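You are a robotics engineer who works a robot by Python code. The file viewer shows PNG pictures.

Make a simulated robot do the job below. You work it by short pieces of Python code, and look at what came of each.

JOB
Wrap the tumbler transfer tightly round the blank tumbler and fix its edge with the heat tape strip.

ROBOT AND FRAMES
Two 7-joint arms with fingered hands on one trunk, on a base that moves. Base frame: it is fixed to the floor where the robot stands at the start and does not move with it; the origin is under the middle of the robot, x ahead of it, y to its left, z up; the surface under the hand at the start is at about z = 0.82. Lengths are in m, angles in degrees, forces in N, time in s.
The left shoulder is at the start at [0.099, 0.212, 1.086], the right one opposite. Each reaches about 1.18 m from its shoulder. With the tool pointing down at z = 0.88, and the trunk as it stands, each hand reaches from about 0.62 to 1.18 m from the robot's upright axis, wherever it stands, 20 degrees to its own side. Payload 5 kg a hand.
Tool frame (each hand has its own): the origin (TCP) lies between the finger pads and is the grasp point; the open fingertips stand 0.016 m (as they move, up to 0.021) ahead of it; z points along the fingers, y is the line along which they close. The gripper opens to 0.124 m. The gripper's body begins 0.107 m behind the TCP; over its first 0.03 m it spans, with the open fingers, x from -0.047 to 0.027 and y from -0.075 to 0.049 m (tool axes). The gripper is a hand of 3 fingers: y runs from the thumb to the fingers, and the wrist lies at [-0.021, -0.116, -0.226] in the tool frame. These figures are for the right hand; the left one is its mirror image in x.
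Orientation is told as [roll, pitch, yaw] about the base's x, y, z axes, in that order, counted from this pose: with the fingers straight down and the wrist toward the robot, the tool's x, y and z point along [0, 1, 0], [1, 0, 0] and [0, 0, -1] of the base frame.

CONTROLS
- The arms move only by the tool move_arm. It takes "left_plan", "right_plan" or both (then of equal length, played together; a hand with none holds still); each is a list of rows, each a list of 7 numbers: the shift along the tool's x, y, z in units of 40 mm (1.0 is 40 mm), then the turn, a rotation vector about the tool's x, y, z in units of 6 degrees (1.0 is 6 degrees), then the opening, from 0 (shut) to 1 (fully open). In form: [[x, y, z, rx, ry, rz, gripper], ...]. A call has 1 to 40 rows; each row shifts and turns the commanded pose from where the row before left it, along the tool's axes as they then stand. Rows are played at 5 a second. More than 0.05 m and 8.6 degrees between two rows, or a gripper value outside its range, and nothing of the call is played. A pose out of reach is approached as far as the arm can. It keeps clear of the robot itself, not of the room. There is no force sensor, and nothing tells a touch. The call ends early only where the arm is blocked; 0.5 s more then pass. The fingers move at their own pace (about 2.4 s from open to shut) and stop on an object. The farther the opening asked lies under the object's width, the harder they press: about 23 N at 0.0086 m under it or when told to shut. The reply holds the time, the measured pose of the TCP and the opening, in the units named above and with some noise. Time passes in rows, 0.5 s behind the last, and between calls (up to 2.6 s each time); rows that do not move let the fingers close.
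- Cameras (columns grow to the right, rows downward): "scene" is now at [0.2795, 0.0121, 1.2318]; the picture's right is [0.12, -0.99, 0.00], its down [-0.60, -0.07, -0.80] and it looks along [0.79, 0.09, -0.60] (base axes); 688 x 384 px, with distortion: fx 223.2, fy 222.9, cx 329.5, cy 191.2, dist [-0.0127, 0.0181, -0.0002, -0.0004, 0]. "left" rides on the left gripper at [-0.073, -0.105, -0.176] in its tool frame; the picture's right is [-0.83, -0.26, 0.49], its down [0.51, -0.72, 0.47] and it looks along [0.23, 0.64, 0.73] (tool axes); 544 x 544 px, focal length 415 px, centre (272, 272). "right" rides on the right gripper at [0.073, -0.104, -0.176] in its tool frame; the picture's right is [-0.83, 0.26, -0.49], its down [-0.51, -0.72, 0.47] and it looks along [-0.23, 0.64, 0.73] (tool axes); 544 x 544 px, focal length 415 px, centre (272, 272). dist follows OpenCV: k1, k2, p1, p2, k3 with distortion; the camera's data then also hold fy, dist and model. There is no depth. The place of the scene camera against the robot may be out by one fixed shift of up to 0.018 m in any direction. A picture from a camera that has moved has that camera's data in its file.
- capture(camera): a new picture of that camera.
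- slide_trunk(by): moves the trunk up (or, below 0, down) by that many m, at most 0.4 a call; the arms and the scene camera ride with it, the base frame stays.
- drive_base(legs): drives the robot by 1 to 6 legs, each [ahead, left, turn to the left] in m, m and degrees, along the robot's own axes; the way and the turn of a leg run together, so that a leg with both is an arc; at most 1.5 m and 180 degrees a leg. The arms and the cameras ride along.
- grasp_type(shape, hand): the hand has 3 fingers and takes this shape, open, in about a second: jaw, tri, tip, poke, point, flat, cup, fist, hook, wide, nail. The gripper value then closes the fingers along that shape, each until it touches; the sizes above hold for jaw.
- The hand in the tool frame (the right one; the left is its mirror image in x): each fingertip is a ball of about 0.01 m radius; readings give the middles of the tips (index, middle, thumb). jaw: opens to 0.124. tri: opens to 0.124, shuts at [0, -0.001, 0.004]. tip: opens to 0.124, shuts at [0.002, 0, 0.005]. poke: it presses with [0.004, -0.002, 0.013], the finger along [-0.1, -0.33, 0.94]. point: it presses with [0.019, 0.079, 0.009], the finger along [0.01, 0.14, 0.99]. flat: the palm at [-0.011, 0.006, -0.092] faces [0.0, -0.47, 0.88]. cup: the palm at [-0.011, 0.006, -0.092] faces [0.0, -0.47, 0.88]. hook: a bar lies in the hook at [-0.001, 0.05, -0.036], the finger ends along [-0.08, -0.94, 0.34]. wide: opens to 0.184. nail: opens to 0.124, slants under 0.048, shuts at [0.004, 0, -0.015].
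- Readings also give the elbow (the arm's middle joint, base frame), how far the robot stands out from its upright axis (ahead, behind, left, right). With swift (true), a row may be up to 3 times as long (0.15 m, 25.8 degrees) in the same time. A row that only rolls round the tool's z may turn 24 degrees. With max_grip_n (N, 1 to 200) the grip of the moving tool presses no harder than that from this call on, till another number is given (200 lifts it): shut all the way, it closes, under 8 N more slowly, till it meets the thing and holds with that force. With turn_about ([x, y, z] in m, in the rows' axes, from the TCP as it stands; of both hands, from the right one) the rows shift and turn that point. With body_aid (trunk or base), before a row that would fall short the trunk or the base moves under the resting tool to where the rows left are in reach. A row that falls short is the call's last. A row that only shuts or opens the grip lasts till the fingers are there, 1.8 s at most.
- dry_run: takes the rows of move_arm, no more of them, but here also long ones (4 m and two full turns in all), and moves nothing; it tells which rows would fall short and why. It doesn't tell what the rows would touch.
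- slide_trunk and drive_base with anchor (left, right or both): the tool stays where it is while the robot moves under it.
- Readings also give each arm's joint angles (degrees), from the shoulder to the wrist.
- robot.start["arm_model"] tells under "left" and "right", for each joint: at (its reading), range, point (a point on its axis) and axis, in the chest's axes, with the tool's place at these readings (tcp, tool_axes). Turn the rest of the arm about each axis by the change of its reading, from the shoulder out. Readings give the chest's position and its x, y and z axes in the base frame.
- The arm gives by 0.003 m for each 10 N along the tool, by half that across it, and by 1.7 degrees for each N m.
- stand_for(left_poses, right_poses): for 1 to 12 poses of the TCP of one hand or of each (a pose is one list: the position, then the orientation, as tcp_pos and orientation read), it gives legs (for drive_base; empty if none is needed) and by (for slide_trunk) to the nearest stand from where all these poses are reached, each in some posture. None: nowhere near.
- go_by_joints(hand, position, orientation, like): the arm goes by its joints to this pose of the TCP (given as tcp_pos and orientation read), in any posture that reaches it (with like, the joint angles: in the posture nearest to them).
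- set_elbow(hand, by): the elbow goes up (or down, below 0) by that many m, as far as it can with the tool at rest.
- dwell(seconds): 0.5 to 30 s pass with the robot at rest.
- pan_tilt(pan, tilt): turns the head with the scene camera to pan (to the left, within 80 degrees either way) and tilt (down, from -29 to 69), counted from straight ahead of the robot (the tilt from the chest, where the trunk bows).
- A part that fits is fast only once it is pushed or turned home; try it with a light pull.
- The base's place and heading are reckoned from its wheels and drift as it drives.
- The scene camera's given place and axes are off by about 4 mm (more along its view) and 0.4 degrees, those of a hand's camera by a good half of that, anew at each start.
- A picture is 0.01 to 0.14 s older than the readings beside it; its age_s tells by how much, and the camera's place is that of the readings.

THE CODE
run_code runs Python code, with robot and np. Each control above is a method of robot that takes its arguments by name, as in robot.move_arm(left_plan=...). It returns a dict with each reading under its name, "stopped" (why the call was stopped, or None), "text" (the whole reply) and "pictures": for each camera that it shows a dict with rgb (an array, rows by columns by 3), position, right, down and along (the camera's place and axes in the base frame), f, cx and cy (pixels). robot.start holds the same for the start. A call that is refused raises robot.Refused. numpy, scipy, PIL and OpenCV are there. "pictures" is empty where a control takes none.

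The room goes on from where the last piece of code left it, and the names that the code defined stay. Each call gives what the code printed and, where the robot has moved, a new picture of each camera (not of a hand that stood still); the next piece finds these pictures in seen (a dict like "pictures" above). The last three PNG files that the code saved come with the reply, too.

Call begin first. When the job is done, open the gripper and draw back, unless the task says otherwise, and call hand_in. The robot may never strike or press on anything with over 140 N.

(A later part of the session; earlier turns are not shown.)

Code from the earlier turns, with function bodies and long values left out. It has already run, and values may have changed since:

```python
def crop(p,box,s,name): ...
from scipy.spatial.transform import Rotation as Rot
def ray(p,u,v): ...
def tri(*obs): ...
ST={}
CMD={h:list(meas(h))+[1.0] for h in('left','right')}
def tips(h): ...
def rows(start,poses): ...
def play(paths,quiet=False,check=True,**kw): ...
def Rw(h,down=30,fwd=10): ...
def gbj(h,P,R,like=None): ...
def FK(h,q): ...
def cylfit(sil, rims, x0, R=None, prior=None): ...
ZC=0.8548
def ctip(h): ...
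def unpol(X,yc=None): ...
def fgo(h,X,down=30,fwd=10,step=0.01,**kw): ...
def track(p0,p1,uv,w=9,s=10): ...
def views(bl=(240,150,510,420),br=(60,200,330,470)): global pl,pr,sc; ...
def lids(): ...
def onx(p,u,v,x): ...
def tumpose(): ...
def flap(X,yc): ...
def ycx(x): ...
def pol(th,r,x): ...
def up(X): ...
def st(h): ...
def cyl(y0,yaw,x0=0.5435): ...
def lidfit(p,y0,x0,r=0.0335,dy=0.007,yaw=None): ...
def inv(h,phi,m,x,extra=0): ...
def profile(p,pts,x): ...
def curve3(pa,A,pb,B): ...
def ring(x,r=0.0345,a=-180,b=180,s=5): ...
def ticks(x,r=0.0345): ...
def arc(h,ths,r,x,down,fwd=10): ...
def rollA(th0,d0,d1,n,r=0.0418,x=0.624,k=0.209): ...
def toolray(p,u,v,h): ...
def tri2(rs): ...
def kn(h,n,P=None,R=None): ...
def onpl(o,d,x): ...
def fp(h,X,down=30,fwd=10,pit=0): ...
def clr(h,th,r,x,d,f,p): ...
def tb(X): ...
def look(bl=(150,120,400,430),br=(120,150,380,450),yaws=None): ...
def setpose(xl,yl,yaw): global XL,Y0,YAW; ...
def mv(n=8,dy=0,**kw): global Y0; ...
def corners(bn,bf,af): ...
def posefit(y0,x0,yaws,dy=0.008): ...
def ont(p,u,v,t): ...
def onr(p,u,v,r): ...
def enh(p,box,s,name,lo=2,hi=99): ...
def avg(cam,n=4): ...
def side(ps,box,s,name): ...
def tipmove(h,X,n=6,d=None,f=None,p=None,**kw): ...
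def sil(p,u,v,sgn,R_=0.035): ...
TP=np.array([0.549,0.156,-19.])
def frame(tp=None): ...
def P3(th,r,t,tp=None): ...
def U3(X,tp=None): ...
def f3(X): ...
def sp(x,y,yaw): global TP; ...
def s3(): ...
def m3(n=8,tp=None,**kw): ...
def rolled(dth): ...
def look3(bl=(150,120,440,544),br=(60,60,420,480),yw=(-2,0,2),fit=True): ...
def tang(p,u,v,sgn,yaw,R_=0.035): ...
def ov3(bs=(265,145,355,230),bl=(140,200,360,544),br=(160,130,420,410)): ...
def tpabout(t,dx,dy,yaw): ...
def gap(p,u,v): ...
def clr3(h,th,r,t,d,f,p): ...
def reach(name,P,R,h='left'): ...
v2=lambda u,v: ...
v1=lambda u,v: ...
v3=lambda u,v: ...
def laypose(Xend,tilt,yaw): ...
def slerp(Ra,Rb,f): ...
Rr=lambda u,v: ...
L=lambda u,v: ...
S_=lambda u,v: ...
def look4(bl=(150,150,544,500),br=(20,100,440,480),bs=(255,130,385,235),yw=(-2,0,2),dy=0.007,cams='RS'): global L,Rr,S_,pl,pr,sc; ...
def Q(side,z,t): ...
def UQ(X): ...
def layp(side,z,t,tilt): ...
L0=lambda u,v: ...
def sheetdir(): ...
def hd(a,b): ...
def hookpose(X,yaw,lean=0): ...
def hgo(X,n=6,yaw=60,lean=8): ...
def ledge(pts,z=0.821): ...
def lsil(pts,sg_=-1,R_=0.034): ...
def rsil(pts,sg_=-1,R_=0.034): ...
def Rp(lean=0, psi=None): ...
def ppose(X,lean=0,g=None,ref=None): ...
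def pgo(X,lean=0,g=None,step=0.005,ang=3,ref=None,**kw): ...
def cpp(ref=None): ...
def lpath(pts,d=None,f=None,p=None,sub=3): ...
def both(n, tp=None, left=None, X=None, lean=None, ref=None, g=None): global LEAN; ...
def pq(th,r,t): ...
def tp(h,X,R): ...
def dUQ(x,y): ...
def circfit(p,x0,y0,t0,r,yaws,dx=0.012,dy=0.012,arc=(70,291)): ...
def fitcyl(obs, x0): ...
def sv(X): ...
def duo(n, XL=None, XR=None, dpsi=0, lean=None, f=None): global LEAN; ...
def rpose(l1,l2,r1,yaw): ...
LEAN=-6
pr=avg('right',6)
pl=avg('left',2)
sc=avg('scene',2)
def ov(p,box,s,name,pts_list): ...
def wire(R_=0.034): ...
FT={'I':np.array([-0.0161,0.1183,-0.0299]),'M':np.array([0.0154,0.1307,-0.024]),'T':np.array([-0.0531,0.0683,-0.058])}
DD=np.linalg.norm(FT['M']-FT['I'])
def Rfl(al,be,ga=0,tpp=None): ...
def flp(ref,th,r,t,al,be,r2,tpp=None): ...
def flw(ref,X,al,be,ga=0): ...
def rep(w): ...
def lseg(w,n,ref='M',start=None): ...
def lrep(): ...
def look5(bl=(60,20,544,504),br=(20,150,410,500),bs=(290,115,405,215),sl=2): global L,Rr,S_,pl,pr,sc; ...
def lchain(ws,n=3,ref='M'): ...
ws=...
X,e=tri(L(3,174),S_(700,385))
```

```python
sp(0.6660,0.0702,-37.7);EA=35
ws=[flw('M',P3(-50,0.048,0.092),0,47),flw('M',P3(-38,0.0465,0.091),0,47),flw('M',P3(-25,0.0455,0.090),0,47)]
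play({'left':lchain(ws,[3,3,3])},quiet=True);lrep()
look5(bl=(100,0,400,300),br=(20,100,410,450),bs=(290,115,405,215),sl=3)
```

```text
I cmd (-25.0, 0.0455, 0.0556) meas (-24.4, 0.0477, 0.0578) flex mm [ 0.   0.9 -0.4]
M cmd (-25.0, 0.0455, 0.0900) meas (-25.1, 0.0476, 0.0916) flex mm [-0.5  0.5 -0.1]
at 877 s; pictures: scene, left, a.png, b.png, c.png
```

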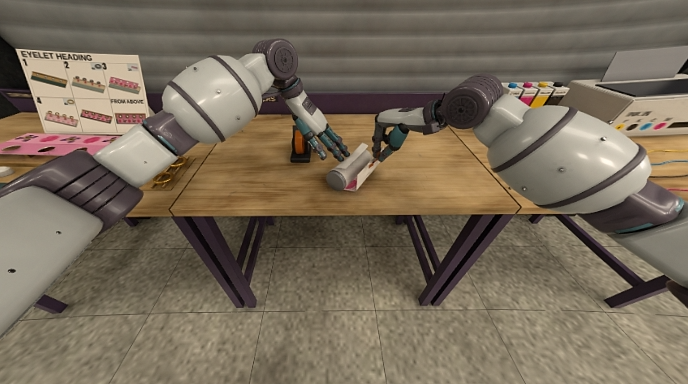

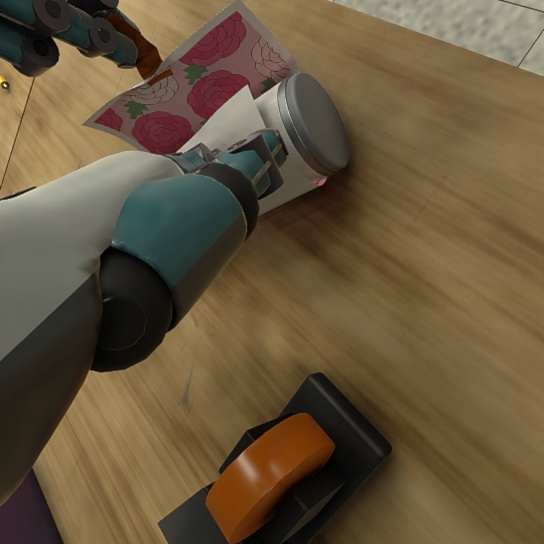

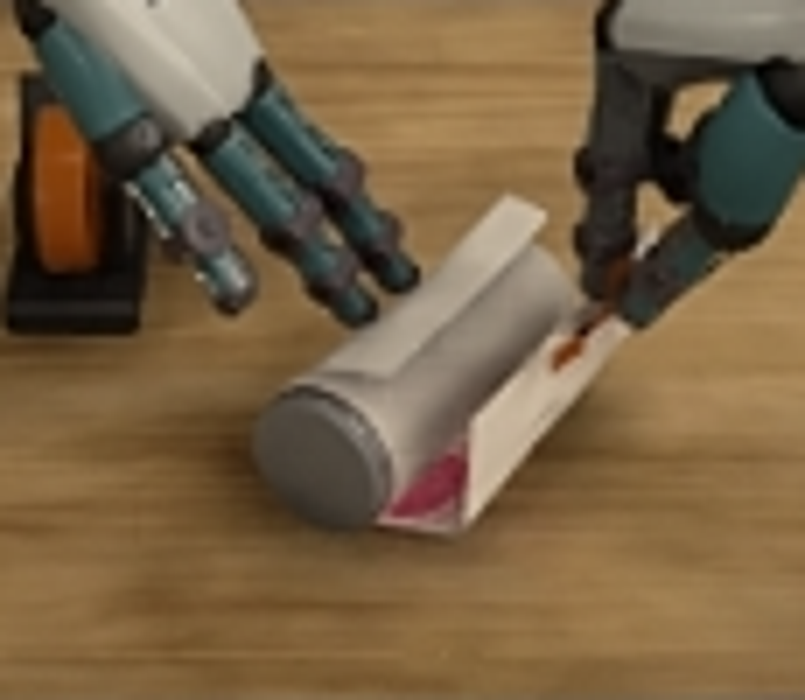

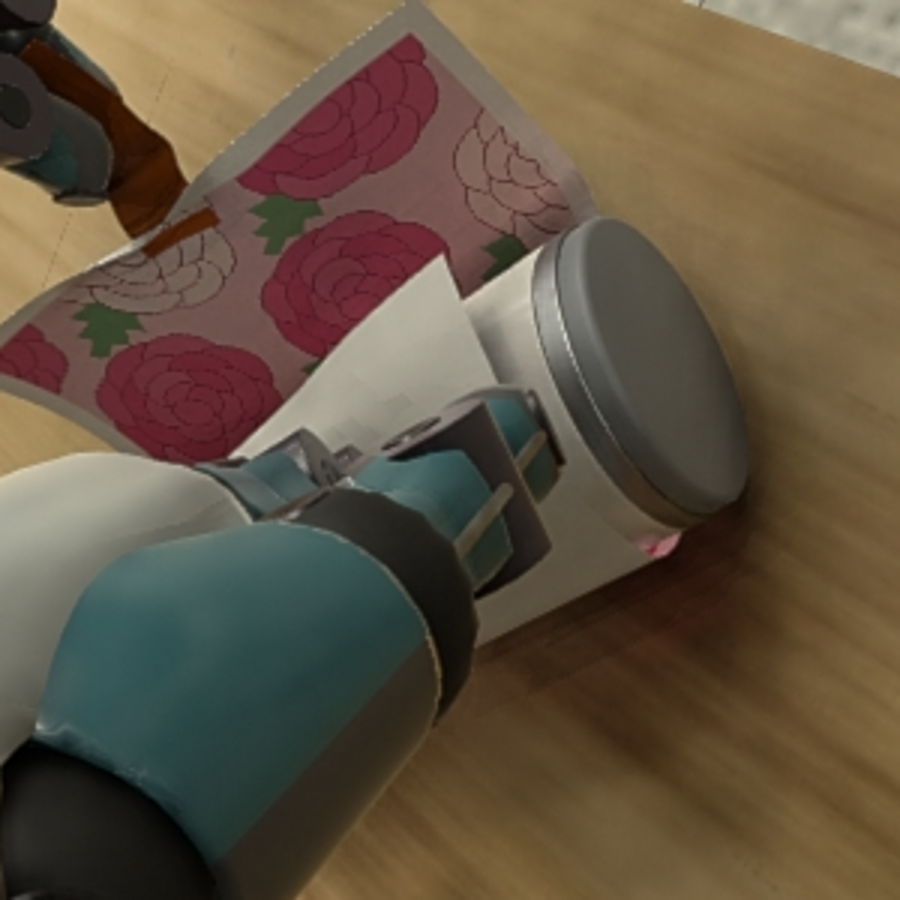

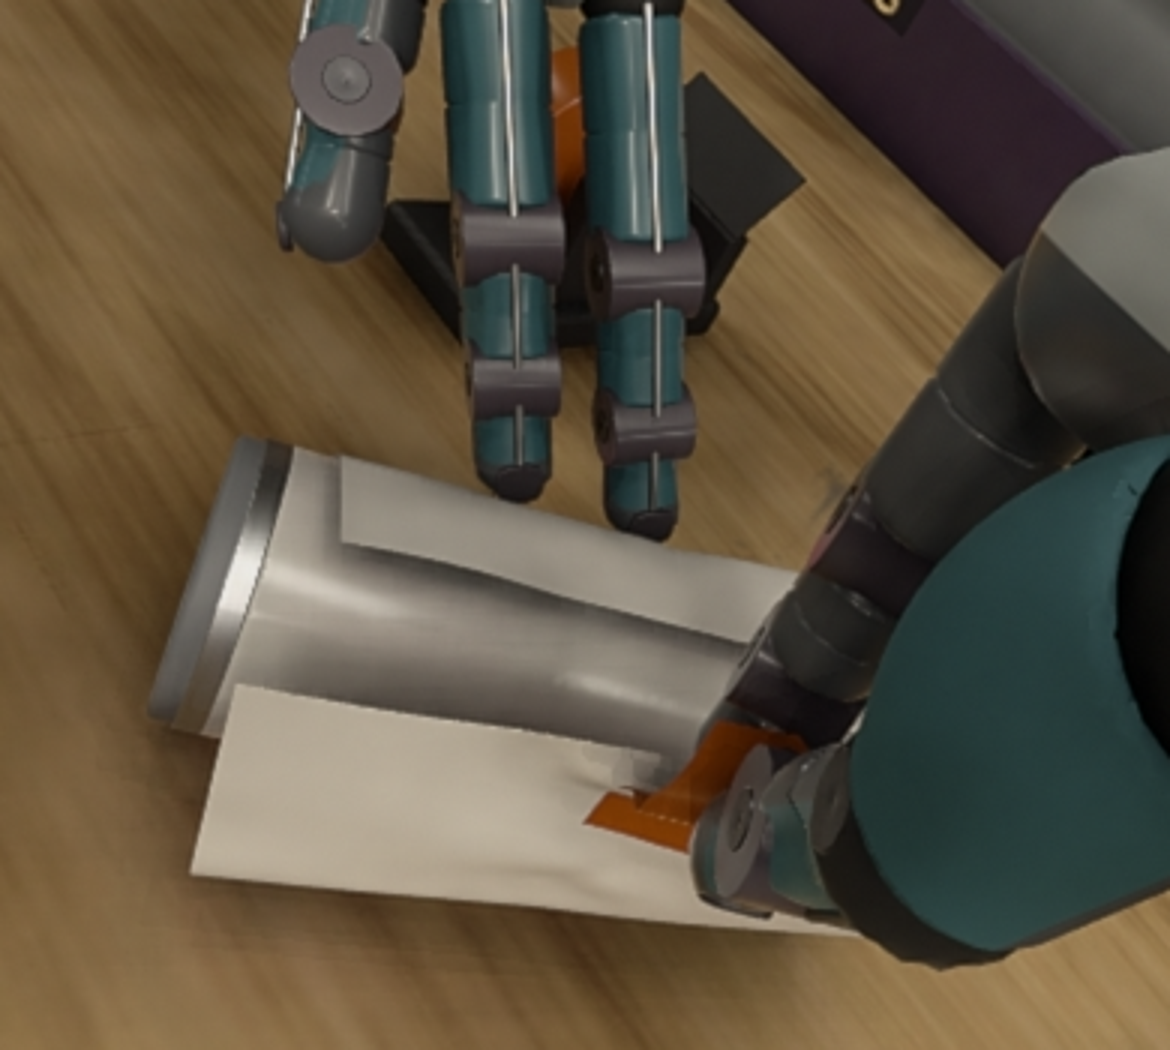

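```python
print(rsil([(296,447),(338,457)]),rsil([(203,735),(218,739)],1))
print(rsil([(420,479),(600,531)],R_=0.0345))
print(lsil([(466,298),(535,250)],1),lsil([(480,645),(645,562)],-1,0.0345))
X,e=tri(L(443,254),Rr(343,543));print('A near corner',UQ(X),f3(X),e)
X,e=tri(L(415,-2),Rr(237,685));print('B near corner',UQ(X),e)
X,e=tri(L(188,187),Rr(655,752));print('B edge at tape',UQ(X),e)
for uv in ((530,585),(640,618),(745,642)):
    o,d=ray(*Rr(*uv));print([f3(o+d*k) for k in np.arange(0.20,0.27,0.008) if 0.036<U3(o+d*k)[1]<0.056 and U3(o+d*k)[0]>-10])
```

```text
(-32.2, '(side 0.0039 z 0.8548 t 0.0118)', '(side 0.0030 z 0.8548 t 0.0213)') (-41.3, '(side 0.0041 z 0.8548 t 0.0115)', '(side 0.0043 z 0.8548 t 0.0148)')
(-36.3, '(side 0.0027 z 0.8548 t 0.0408)', '(side 0.0015 z 0.8548 t 0.0878)')
(142.4, '(side 0.0034 z 0.8548 t 0.0349)', '(side 0.0034 z 0.8548 t 0.0150)') (143.4, '(side -0.0006 z 0.8548 t 0.0761)', '(side 0.0004 z 0.8548 t 0.0250)')
A near corner (side 0.0245 z 0.8979 t 0.0238) (29.6, 0.0496, 0.0238) [0.0001, 0.0001]
B near corner (side 0.0717 z 0.9070 t 0.0108) [0.0005, 0.0005]
B edge at tape (side 0.0710 z 0.9119 t 0.0821) [0.0024, 0.0024]
[]
[]
[]
at 877 s; pictures: none, as the robot has not moved
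```

```python
sp(0.6632,0.0673,-37.7);EA=40.0
RT=0.0345;RF=0.0085;LTP=0.025
def lstate(ref):
    P,R=CMD['left'][:2];o='M' if ref=='I' else 'I';u=U3(P+R@FT[ref]);u2=U3(P+R@FT[o])
    c,a,s=frame();d=R@(FT['M']-FT['I'])/DD;al=np.degrees(np.arctan2(-d@s,d@a));ga=np.degrees(np.arcsin(d[2]))
    be=min(np.arange(10,90,0.1),key=lambda b:np.abs(Rfl(al,b,ga)-R).sum())
    return dict(th=u[0],r=u[1],t=u[2],al=al,be=be,r2=u2[1])
def pinch_at(th0,sl,ea=None):
    ea=EA if ea is None else ea;LB=0.27-RT*np.radians(180+ea);st=LB+LTP-RT*np.radians(180-th0)-sl;q=np.radians(th0)
    return RT*np.sin(q)-st*np.cos(q),RT*np.cos(q)+st*np.sin(q)
def walk(ref,keys,stick=True,do=True):
    # keys: list of dicts with n and targets; 'P':(side,dz,t) or 'B':(th0,slack,t) for the pinch; 'lean'
    global EA,LEAN
    S=lstate(ref);tpp=TP.copy();ea=EA;Rprev=CMD['left'][1];Ls=[];Rs=[];dt=0;pv=sv(cpp());pv[1]-=ZC;ln=LEAN;useR=any('P' in k or 'B' in k for k in keys)
    for k in keys:
        n=k['n'];S0=dict(S);tmp=[];stk=k.get('stick',stick)
        for u in np.linspace(0,1,n+1)[1:]:
            S1={q:S0[q]+(k.get(q,S0[q])-S0[q])*u for q in S0};w=flp(ref,S1['th'],S1['r'],S1['t']+dt,S1['al'],S1['be'],S1['r2'],tpp)
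            if stk:
                c,a,s=frame(tpp);rv=Rot.from_matrix(w[1]@Rprev.T).as_rotvec();nn=P3(S1['th'],1,0,tpp)-c
                dw=((RT+RF)*np.radians(S1['th']-S['th'])-RF*(rv@a))/RT;dt+=RF*(np.cross(rv,nn)@a)
                tpp=tpp+np.r_[s[:2]*RT*dw,0];ea+=np.degrees(dw);w=flp(ref,S1['th'],S1['r'],S1['t']+dt,S1['al'],S1['be'],S1['r2'],tpp)
            Rprev=w[1];S=S1;Ls.append(w);tmp.append((tpp.copy(),ea,u))
        p1=np.array(k['P']) if 'P' in k else (np.r_[pinch_at(*k['B'][:2],ea),k['B'][2]] if 'B' in k else pv);l1=k.get('lean',ln)
        for tq,e_,u in tmp:
            c,a,s=frame(tq);p=pv+(p1-pv)*u;Rs.append(ppose(c+a*p[2]+s*p[0]+[0,0,p[1]],ln+(l1-ln)*u))
        pv=p1;ln=l1
    print('EA %.1f -> %.1f, Lf(%s) %.1f mm, pinch'%(EA,ea,ref,1000*RT*np.radians(ea-S['th'])),np.round(pv,4))
    if not do: return Ls,Rs
    play({'left':Ls,'right':Rs} if useR else {'left':Ls},quiet=True);sp(*tpp);EA=ea
    if useR: LEAN=ln
    lrep()
print(lstate('M'),UQ(cpp()))
walk('M',[dict(n=3,th=-15,r=0.0455,r2=0.0455,t=0.089,stick=False),dict(n=3,th=-3,r=0.044,r2=0.044,t=0.087,stick=False),dict(n=2,th=0,r=0.0405,r2=0.0405,stick=False),dict(n=4,th=12)])
look5(bl=(100,0,400,300),br=(20,100,410,450),bs=(290,115,405,215),sl=3)
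```

```text
{'th': np.float64(-29.400102396571803), 'r': np.float64(0.047332865147519575), 't': np.float64(0.09044199747577004), 'al': np.float64(4.945075490324016e-15), 'be': np.float64(46.99999999999987), 'r2': np.float64(0.04733286514751959)} (side 0.0775 z 0.9288 t 0.0951)
EA 40.0 -> 55.0, Lf(M) 25.9 mm, pinch [0.0775 0.074  0.0951]
I cmd (12.0, 0.0405, 0.0526) meas (11.3, 0.0434, 0.0558) flex mm [ 0.   0.9 -0.4]
M cmd (12.0, 0.0405, 0.0870) meas (10.6, 0.0432, 0.0896) flex mm [-0.5  0.5 -0.1]
at 880 s; pictures: scene, left, a.png, b.png, c.png
```

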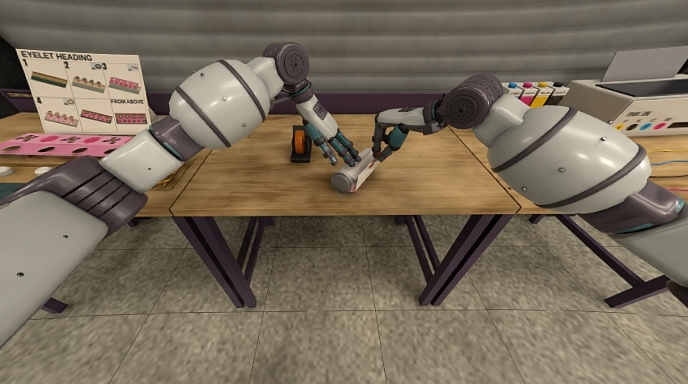

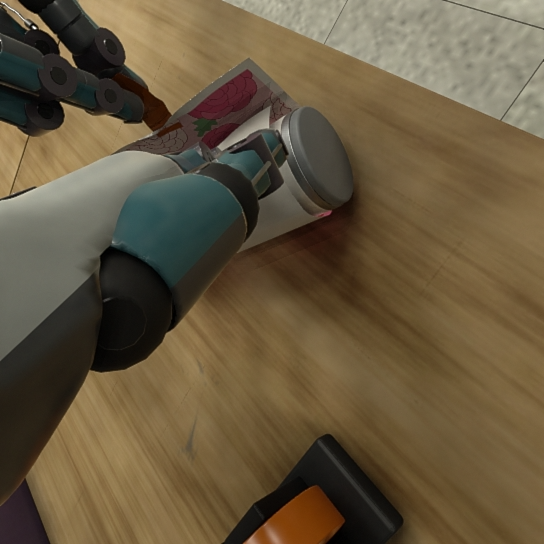

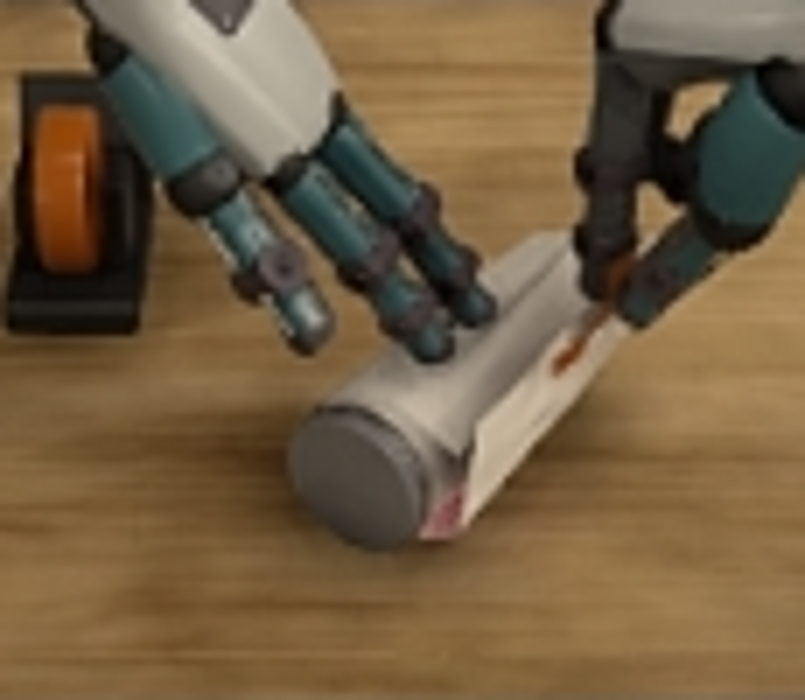

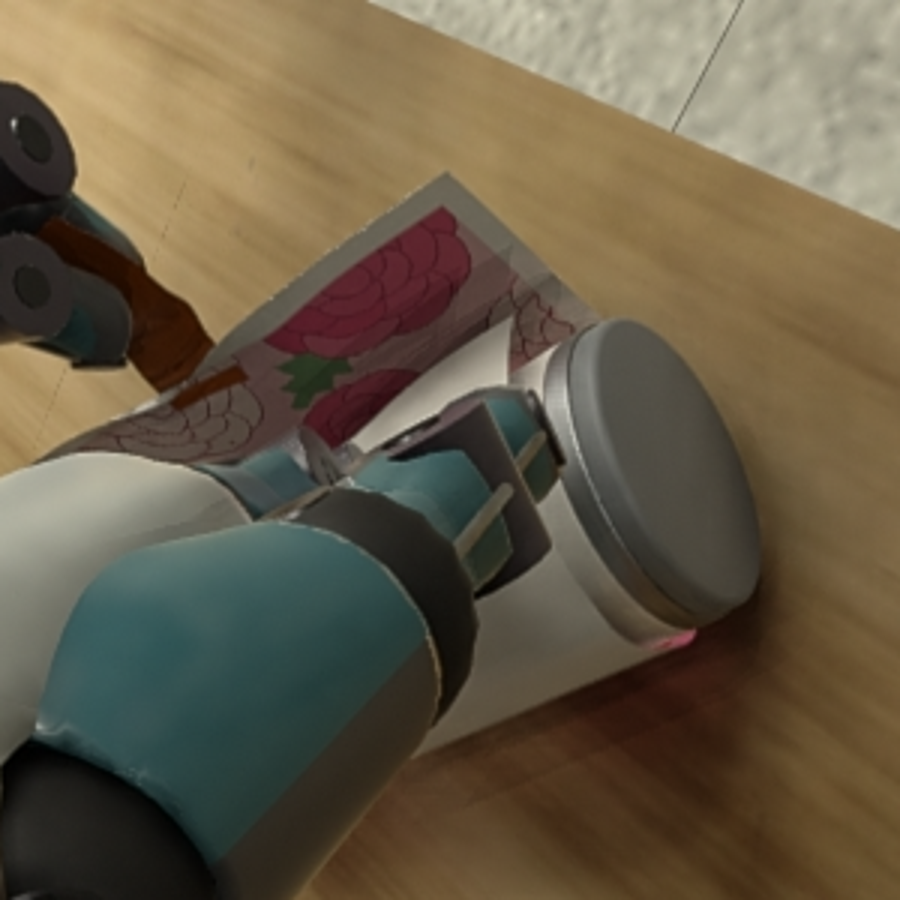

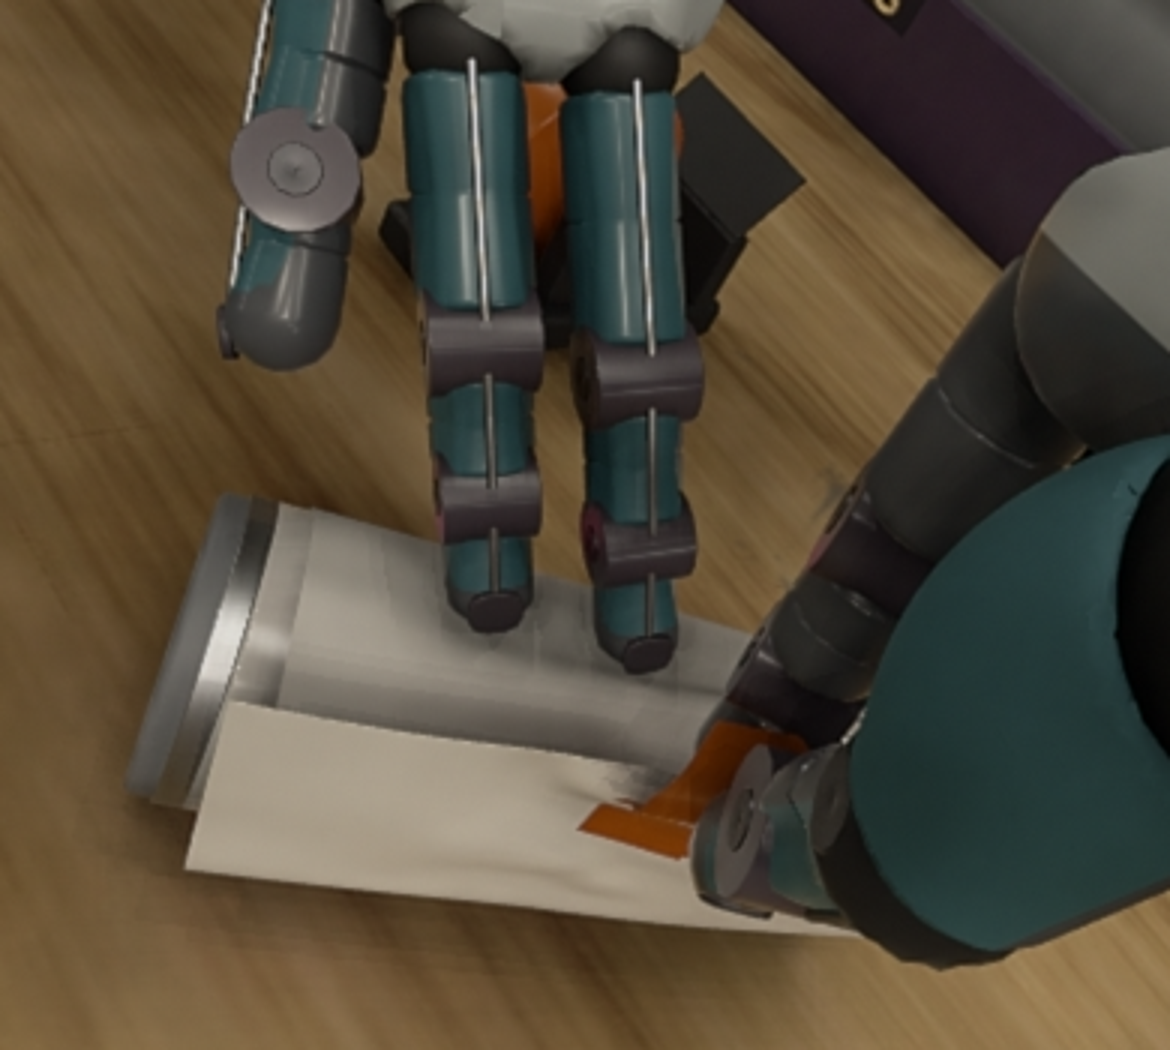

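```python
print(TP)
print(rsil([(281,503),(310,510)]),rsil([(180,806),(192,810)],1))
print(rsil([(320,511),(745,632)],R_=0.0345))
print(lsil([(515,372),(550,347)],1),lsil([(418,757),(660,652)],-1,0.0345))
print(lsil([(418,757),(660,652)],-1,0.040))
o,d=ray(*L(512,315));print([f3(o+d*k) for k in np.arange(0.24,0.32,0.004) if 0.015<U3(o+d*k)[2]<0.028])
X,e=tri(L(512,315),S_(462,452));print('A near corner',UQ(X),f3(X),e)
X,e=tri(L(447,172),Rr(232,702));print('B near corner',UQ(X),e)
ov(sc,(310,140,390,205),10,'a.png',wire());ov(pl,(180,40,400,260),4,'b.png',wire())
```

```text
[  0.6577   0.0602 -37.7   ]
(-33.9, '(side 0.0102 z 0.8548 t 0.0122)', '(side 0.0097 z 0.8548 t 0.0184)') (-46.6, '(side 0.0098 z 0.8548 t 0.0113)', '(side 0.0102 z 0.8548 t 0.0137)')
(-37.6, '(side 0.0099 z 0.8548 t 0.0205)', '(side 0.0096 z 0.8548 t 0.1291)')
(146.0, '(side 0.0091 z 0.8548 t 0.0259)', '(side 0.0098 z 0.8548 t 0.0159)') (142.5, '(side 0.0074 z 0.8548 t 0.1000)', '(side 0.0077 z 0.8548 t 0.0237)')
(142.5, '(side 0.0133 z 0.8548 t 0.1016)', '(side 0.0136 z 0.8548 t 0.0248)')
['(49.6, 0.0515, 0.0151)', '(53.6, 0.0514, 0.0169)', '(57.6, 0.0516, 0.0186)', '(61.6, 0.0521, 0.0203)', '(65.4, 0.0527, 0.0220)', '(69.2, 0.0537, 0.0237)', '(72.8, 0.0548, 0.0255)', '(76.3, 0.0562, 0.0272)']
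A near corner (side 0.0481 z 0.8778 t 0.0228) (64.4, 0.0533, 0.0228) [0.0013, 0.0013]
B near corner (side 0.0617 z 0.9062 t 0.0111) [0.0005, 0.0005]
at 880 s; pictures: a.png, b.png
```

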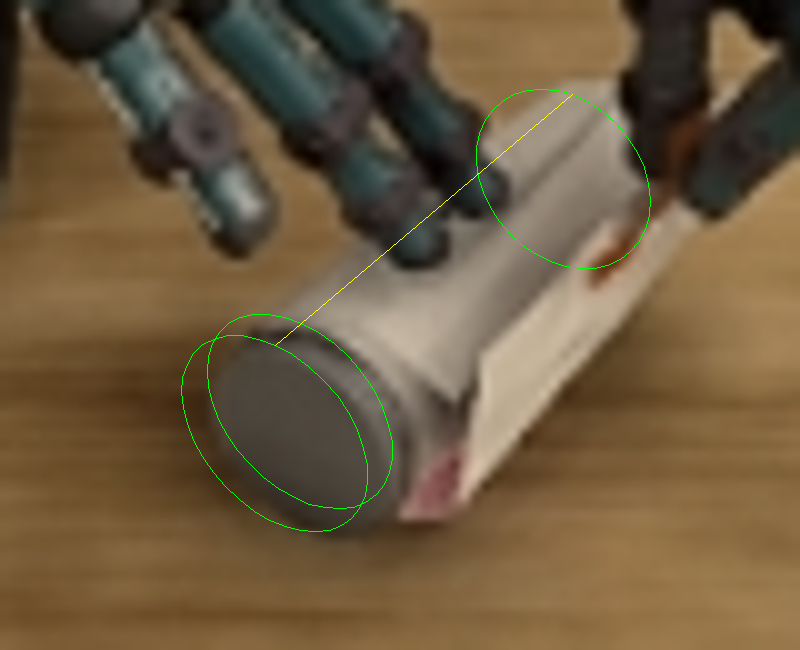

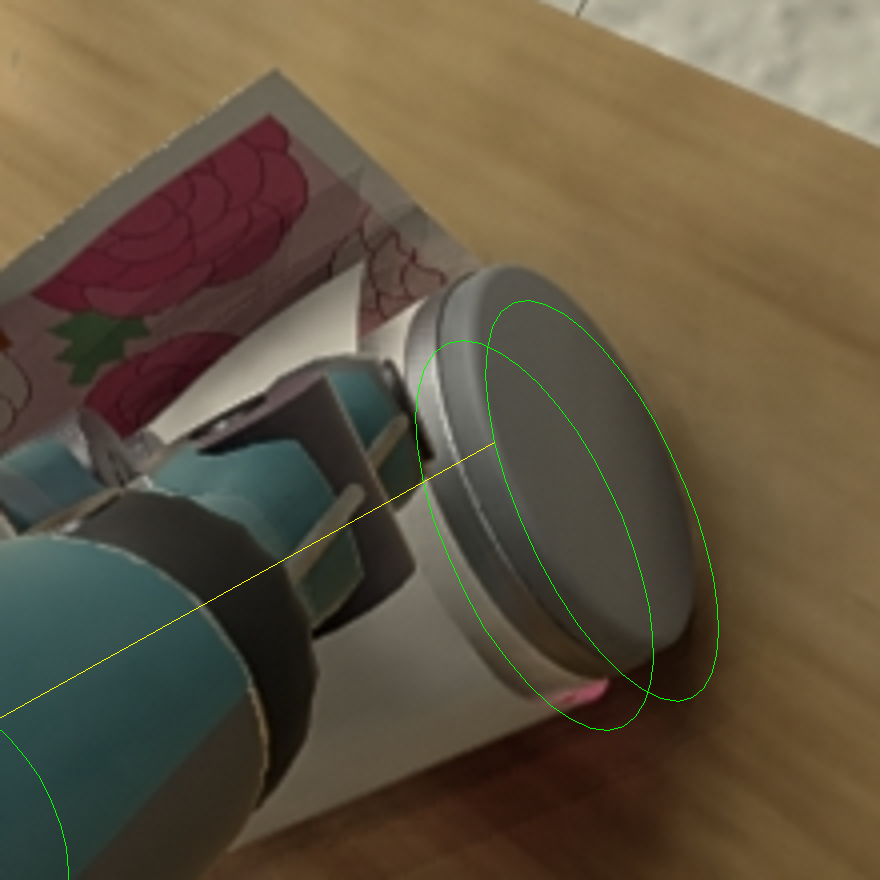

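```python
c_,a_,s_=frame();c_=c_+s_*0.0098;sp(c_[0],c_[1],-37.7);EA=70.0
print(lstate('M'),UQ(cpp()),pinch_at(88,0.005))
walk('M',[dict(n=8,r=0.040,r2=0.040,th=1,B=(88,0.005,0.103),lean=-12)])
print([UQ(x) for x in tips('right')])
look5(bl=(100,0,400,300),br=(20,150,410,500),bs=(310,130,400,205),sl=3)
```

```text
{'th': np.float64(-1.9944976917550332), 'r': np.float64(0.03963899216464594), 't': np.float64(0.08700000000000006), 'al': np.float64(6.273125429523341e-15), 'be': np.float64(46.99999999999987), 'r2': np.float64(0.03963899216464594)} (side 0.0587 z 0.9288 t 0.0951) (np.float64(0.03154503164932981), np.float64(0.08522142187281428))
EA 70.0 -> 73.7, Lf(M) 43.8 mm, pinch [0.0316 0.083  0.103 ]
I cmd (1.0, 0.0400, 0.0526) meas (1.2, 0.0440, 0.0572) flex mm [ 0.3  0.1 -1.1]
M cmd (1.0, 0.0400, 0.0870) meas (1.3, 0.0429, 0.0911) flex mm [-0.5  0.5 -0.1]
['(side 0.0253 z 0.9381 t 0.1037)', '(side 0.0522 z 1.0088 t 0.1180)', '(side 0.0428 z 0.9342 t 0.1063)']
at 882 s; pictures: scene, right, a.png, b.png, c.png
```

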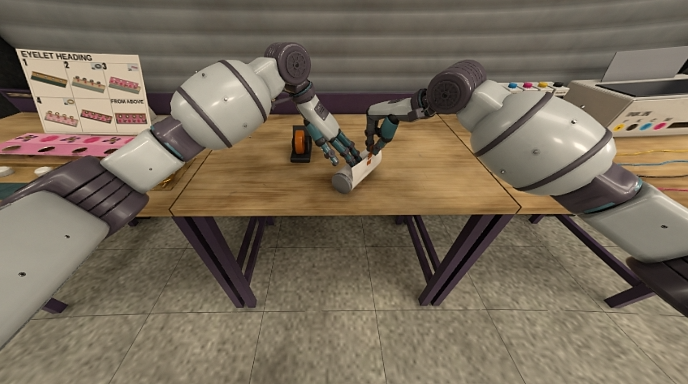

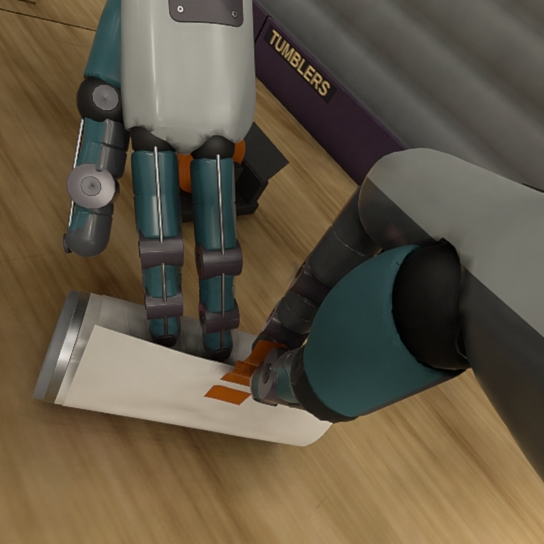

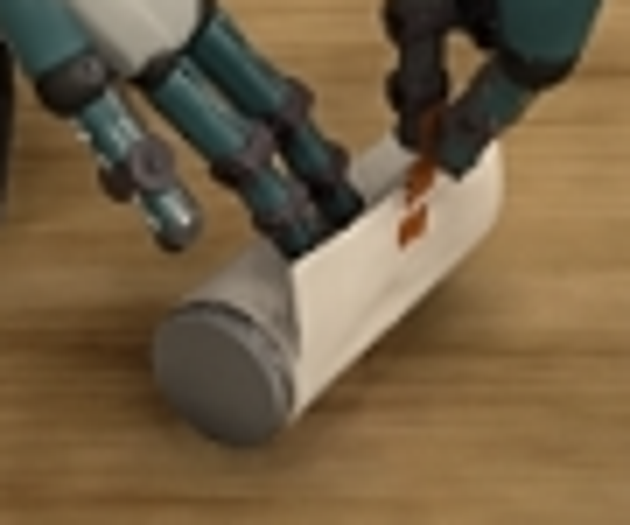

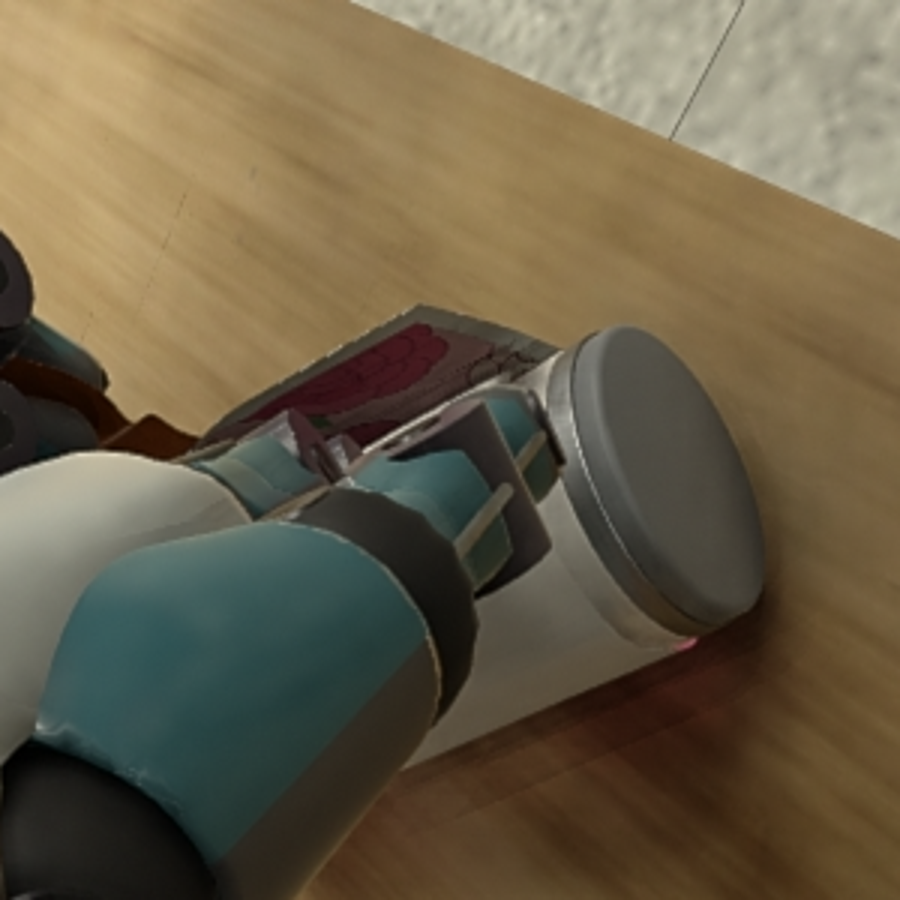

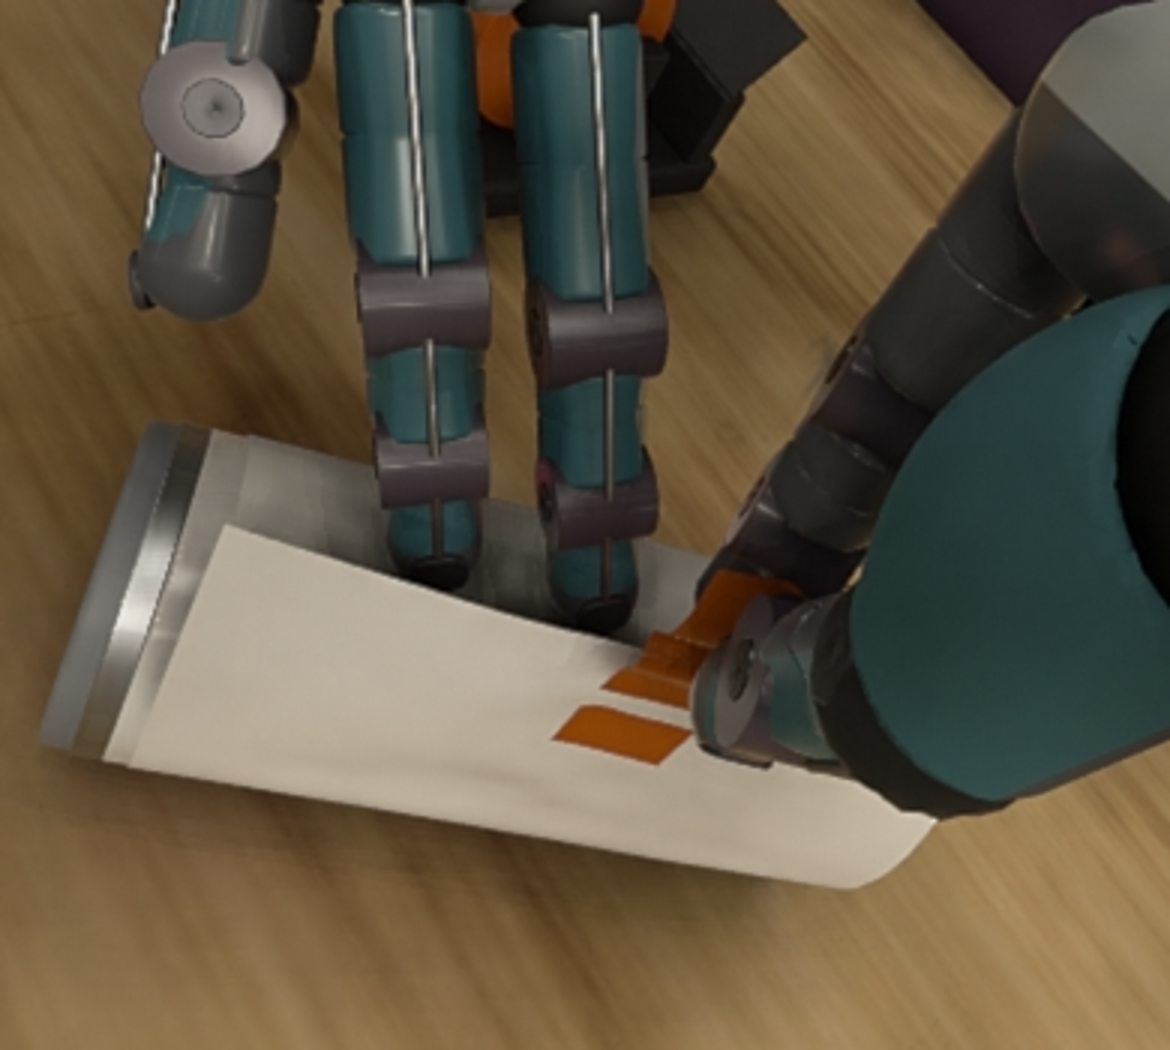

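```python
print(TP)
print(rsil([(212,431),(240,437)]),rsil([(105,759),(128,764)],1))
print('A left sil',rsil([(255,436),(700,556)],R_=0.0345))
print('B right sil',rsil([(140,767),(480,822)],1,0.0345),rsil([(480,822),(840,886)],1,0.0345))
print(lsil([(405,768),(670,657)],-1,0.0345))
X,e=tri(L(418,303),Rr(226,524));print('B near corner',UQ(X),e)
X,e=tri(L(155,413),Rr(652,632));print('tape kink',UQ(X),e)
o,d=ray(*S_(497,138));print([UQ(o+d*k) for k in np.arange(0.6,0.9,0.01) if 0.165<U3(o+d*k)[2]<0.19])
sc=avg('scene',6);crop(sc,(345,135,395,185),16,'a.png')
```

```text
[  0.6503   0.0506 -37.7   ]
(-33.4, '(side -0.0019 z 0.8548 t 0.0127)', '(side -0.0023 z 0.8548 t 0.0183)') (-41.2, '(side -0.0026 z 0.8548 t 0.0129)', '(side -0.0023 z 0.8548 t 0.0171)')
A left sil (-38.0, '(side -0.0030 z 0.8548 t 0.0211)', '(side -0.0025 z 0.8548 t 0.1277)')
B right sil (-37.9, '(side -0.0026 z 0.8548 t 0.0194)', '(side -0.0024 z 0.8548 t 0.0896)') (-38.8, '(side -0.0024 z 0.8548 t 0.0896)', '(side -0.0006 z 0.8548 t 0.1832)')
(142.0, '(side -0.0034 z 0.8548 t 0.1064)', '(side -0.0039 z 0.8548 t 0.0228)')
B near corner (side 0.0217 z 0.9168 t 0.0179) [0.0006, 0.0006]
tape kink (side 0.0311 z 0.9259 t 0.0882) [0.0017, 0.0017]
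['(side 0.0352 z 0.9054 t 0.1705)', '(side 0.0320 z 0.9003 t 0.1785)', '(side 0.0288 z 0.8952 t 0.1864)']
at 882 s; pictures: a.png
```

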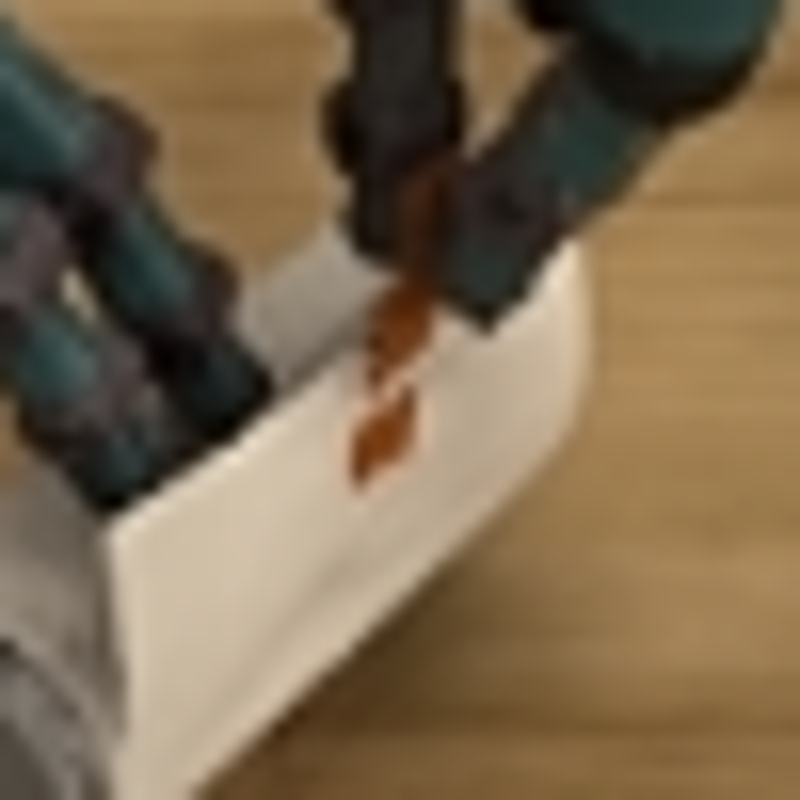

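```python
c_,a_,s_=frame();c_=c_-s_*0.0025;sp(c_[0],c_[1],-37.9);EA=72.0
print(lstate('I'),UQ(cpp()),pinch_at(88,0.005))
keys=[dict(n=4,th=15,r=0.040,r2=0.040,B=(91,0.005,0.102)),dict(n=2,r=0.0392,r2=0.050),dict(n=14,al=62,be=54,th=16,B=(93,0.005,0.102))]
Ls,Rs=walk('I',keys,do=False)
for w in Ls[5::3]+[Ls[-1]]: rep(w)
print(robot.dry_run(left_plan=rows(CMD['left'],Ls),right_plan=rows(CMD['right'],Rs))['text'])
```

```text
{'th': np.float64(4.310231807847844), 'r': np.float64(0.04010734227866787), 't': np.float64(0.05264778119373124), 'al': np.float64(0.2000000000000098), 'be': np.float64(46.99999999999987), 'r2': np.float64(0.040098505653814294)} (side 0.0338 z 0.9378 t 0.1031) (np.float64(0.03158706031693739), np.float64(0.08401787830206014))
EA 72.0 -> 86.2, Lf(I) 42.3 mm, pinch [0.0385 0.0754 0.102 ]
I(25.6, 0.0420, 0.0499) M(20.2, 0.0522, 0.0825) T(-5.6, 0.0481, -0.0136) f [ 0.62  0.6  -0.51] wr (side -0.1224 z 1.1116 t -0.1144) cam (side -0.1060 z 1.0159 t -0.1594) (array([ 95.,  33., -54.,  99.,  70., -70., -62.]), np.float64(0.0), np.float64(0.0))
I(25.7, 0.0420, 0.0503) M(12.2, 0.0511, 0.0815) T(13.8, 0.0479, -0.0171) f [ 0.45  0.74 -0.5 ] wr (side -0.0725 z 1.1099 t -0.1479) cam (side -0.0488 z 1.0125 t -0.1855) (array([ 92.,  34., -53., 108.,  55., -72., -42.]), np.float64(0.0), np.float64(0.0))
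I(25.9, 0.0420, 0.0509) M(4.5, 0.0500, 0.0796) T(30.7, 0.0548, -0.0161) f [ 0.25  0.82 -0.52] wr (side -0.0179 z 1.1133 t -0.1605) cam (side 0.0119 z 1.0157 t -0.1926) (array([ 91.,  32., -54., 113.,  42., -82., -25.]), np.float64(0.0), np.float64(0.0))
I(26.2, 0.0421, 0.0517) M(-2.6, 0.0490, 0.0766) T(41.7, 0.0660, -0.0106) f [ 0.05  0.84 -0.55] wr (side 0.0339 z 1.1209 t -0.1541) cam (side 0.0704 z 1.0241 t -0.1816) (array([ 92.,  28., -56., 115.,  35., -94., -11.]), np.float64(0.0), np.float64(0.0))
I(26.8, 0.0422, 0.0527) M(-8.8, 0.0481, 0.0724) T(47.9, 0.0783, -0.0013) f [-0.14  0.8  -0.59] wr (side 0.0781 z 1.1308 t -0.1330) cam (side 0.1219 z 1.0358 t -0.1555) (array([  95.,   23.,  -59.,  114.,   32., -107.,    2.]), np.float64(0.0), np.float64(0.0))
I(27.2, 0.0424, 0.0533) M(-12.1, 0.0475, 0.0689) T(50.4, 0.0859, 0.0066) f [-0.26  0.75 -0.62] wr (side 0.1024 z 1.1374 t -0.1136) cam (side 0.1510 z 1.0438 t -0.1317) (array([  98.,   21.,  -62.,  112.,   34., -113.,   12.]), np.float64(0.0), np.float64(0.0))
every row is in reach
left fingertips at the last pose, as now bent (base frame): [[0.673, 0.109, 0.894], [0.706, 0.112, 0.902], [0.61, 0.122, 0.911]]
right fingertips at the last pose, as now bent (base frame): [[0.679, 0.058, 0.932], [0.664, 0.031, 1.003], [0.666, 0.047, 0.928]]
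at 882 s; pictures: scene
```

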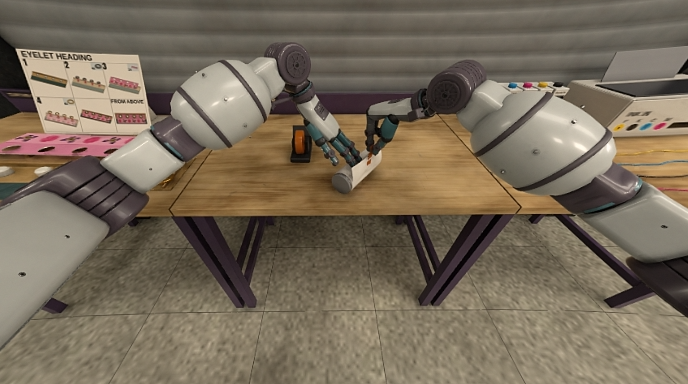

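```python
keys=[dict(n=4,th=15,r=0.040,r2=0.040,be=52,B=(91,0.005,0.102)),dict(n=2,r=0.0392,r2=0.048),dict(n=7,al=30,be=52,r2=0.0485),dict(n=7,al=60,be=48,th=16,B=(93,0.005,0.102))]
Ls,Rs=walk('I',keys,do=False)
tp0=TP.copy();c_,a_,s_=frame();c_=c_+s_*0.0085;sp(c_[0],c_[1],TP[2])
for w,w2 in list(zip(Ls,Rs))[5::2]:
    rep(w);print('   cam dist',np.linalg.norm(w[0]+w[1]@[-0.073,-0.105,-0.176]-w2[0]-w2[1]@[0.073,-0.104,-0.176]).round(3))
sp(*tp0)
```

```text
EA 72.0 -> 86.9, Lf(I) 42.7 mm, pinch [0.0385 0.075  0.102 ]
I(13.3, 0.0389, 0.0505) M(10.6, 0.0478, 0.0836) T(-11.8, 0.0548, -0.0128) f [ 0.56  0.58 -0.59] wr (side -0.1085 z 1.1323 t -0.1029) cam (side -0.0987 z 1.0385 t -0.1535) (array([ 98.,  32., -56.,  99.,  67., -75., -58.]), np.float64(0.0), np.float64(0.0))
   cam dist 0.301
I(13.2, 0.0389, 0.0506) M(4.7, 0.0480, 0.0830) T(-1.8, 0.0519, -0.0154) f [ 0.47  0.67 -0.57] wr (side -0.0835 z 1.1279 t -0.1251) cam (side -0.0668 z 1.0327 t -0.1710) (array([ 96.,  33., -56., 104.,  59., -76., -47.]), np.float64(0.0), np.float64(0.0))
   cam dist 0.287
I(13.2, 0.0389, 0.0508) M(-1.0, 0.0483, 0.0821) T(9.2, 0.0517, -0.0162) f [ 0.36  0.74 -0.57] wr (side -0.0556 z 1.1259 t -0.1394) cam (side -0.0326 z 1.0301 t -0.1813) (array([ 95.,  33., -56., 109.,  52., -79., -36.]), np.float64(0.0), np.float64(0.0))
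   cam dist 0.27
I(13.2, 0.0389, 0.0511) M(-6.3, 0.0486, 0.0806) T(19.6, 0.0543, -0.0152) f [ 0.25  0.79 -0.57] wr (side -0.0268 z 1.1260 t -0.1464) cam (side 0.0022 z 1.0302 t -0.1844) (array([ 94.,  31., -56., 111.,  45., -85., -26.]), np.float64(0.0), np.float64(0.0))
   cam dist 0.25
I(13.7, 0.0389, 0.0515) M(-11.0, 0.0487, 0.0787) T(28.3, 0.0588, -0.0127) f [ 0.14  0.81 -0.57] wr (side -0.0010 z 1.1270 t -0.1477) cam (side 0.0347 z 1.0320 t -0.1817) (array([ 94.,  30., -56., 113.,  41., -90., -17.]), np.float64(0.0), np.float64(0.0))
   cam dist 0.229
I(14.6, 0.0391, 0.0519) M(-15.1, 0.0486, 0.0761) T(35.1, 0.0645, -0.0089) f [ 0.04  0.82 -0.57] wr (side 0.0214 z 1.1282 t -0.1458) cam (side 0.0644 z 1.0346 t -0.1747) (array([ 93.,  28., -56., 114.,  38., -96.,  -8.]), np.float64(0.0), np.float64(0.0))
   cam dist 0.209
I(15.6, 0.0392, 0.0522) M(-18.7, 0.0485, 0.0730) T(40.2, 0.0709, -0.0039) f [-0.06  0.81 -0.58] wr (side 0.0423 z 1.1299 t -0.1411) cam (side 0.0922 z 1.0380 t -0.1637) (array([  93.,   25.,  -56.,  114.,   36., -102.,    0.]), np.float64(0.0), np.float64(0.0))
   cam dist 0.189
I(16.6, 0.0393, 0.0526) M(-21.7, 0.0483, 0.0694) T(44.0, 0.0771, 0.0021) f [-0.16  0.8  -0.58] wr (side 0.0622 z 1.1315 t -0.1345) cam (side 0.1180 z 1.0414 t -0.1495) (array([  93.,   23.,  -56.,  114.,   34., -107.,    8.]), np.float64(0.0), np.float64(0.0))
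   cam dist 0.168
at 882 s; pictures: none, as the robot has not moved
```

```python
walk('I',keys+[dict(n=3,r=0.040,r2=0.0395)])
print(ST['left_joint angles'])
look5(bl=(100,0,450,350),br=(20,150,410,500),bs=(310,130,400,205),sl=3)
```

```text
EA 72.0 -> 90.7, Lf(I) 45.0 mm, pinch [0.0385 0.075  0.102 ]
I cmd (16.0, 0.0400, 0.0539) meas (15.4, 0.0421, 0.0582) flex mm [-1.  -0.2  0. ]
M cmd (-28.0, 0.0395, 0.0710) meas (-27.9, 0.0430, 0.0786) flex mm [ 1.4  2.6 -1.1]
[100.3, 24.8, -58.0, 104.4, 56.7, -103.0, 11.7]
at 888 s; pictures: scene, right, left, a.png, b.png, c.png
```

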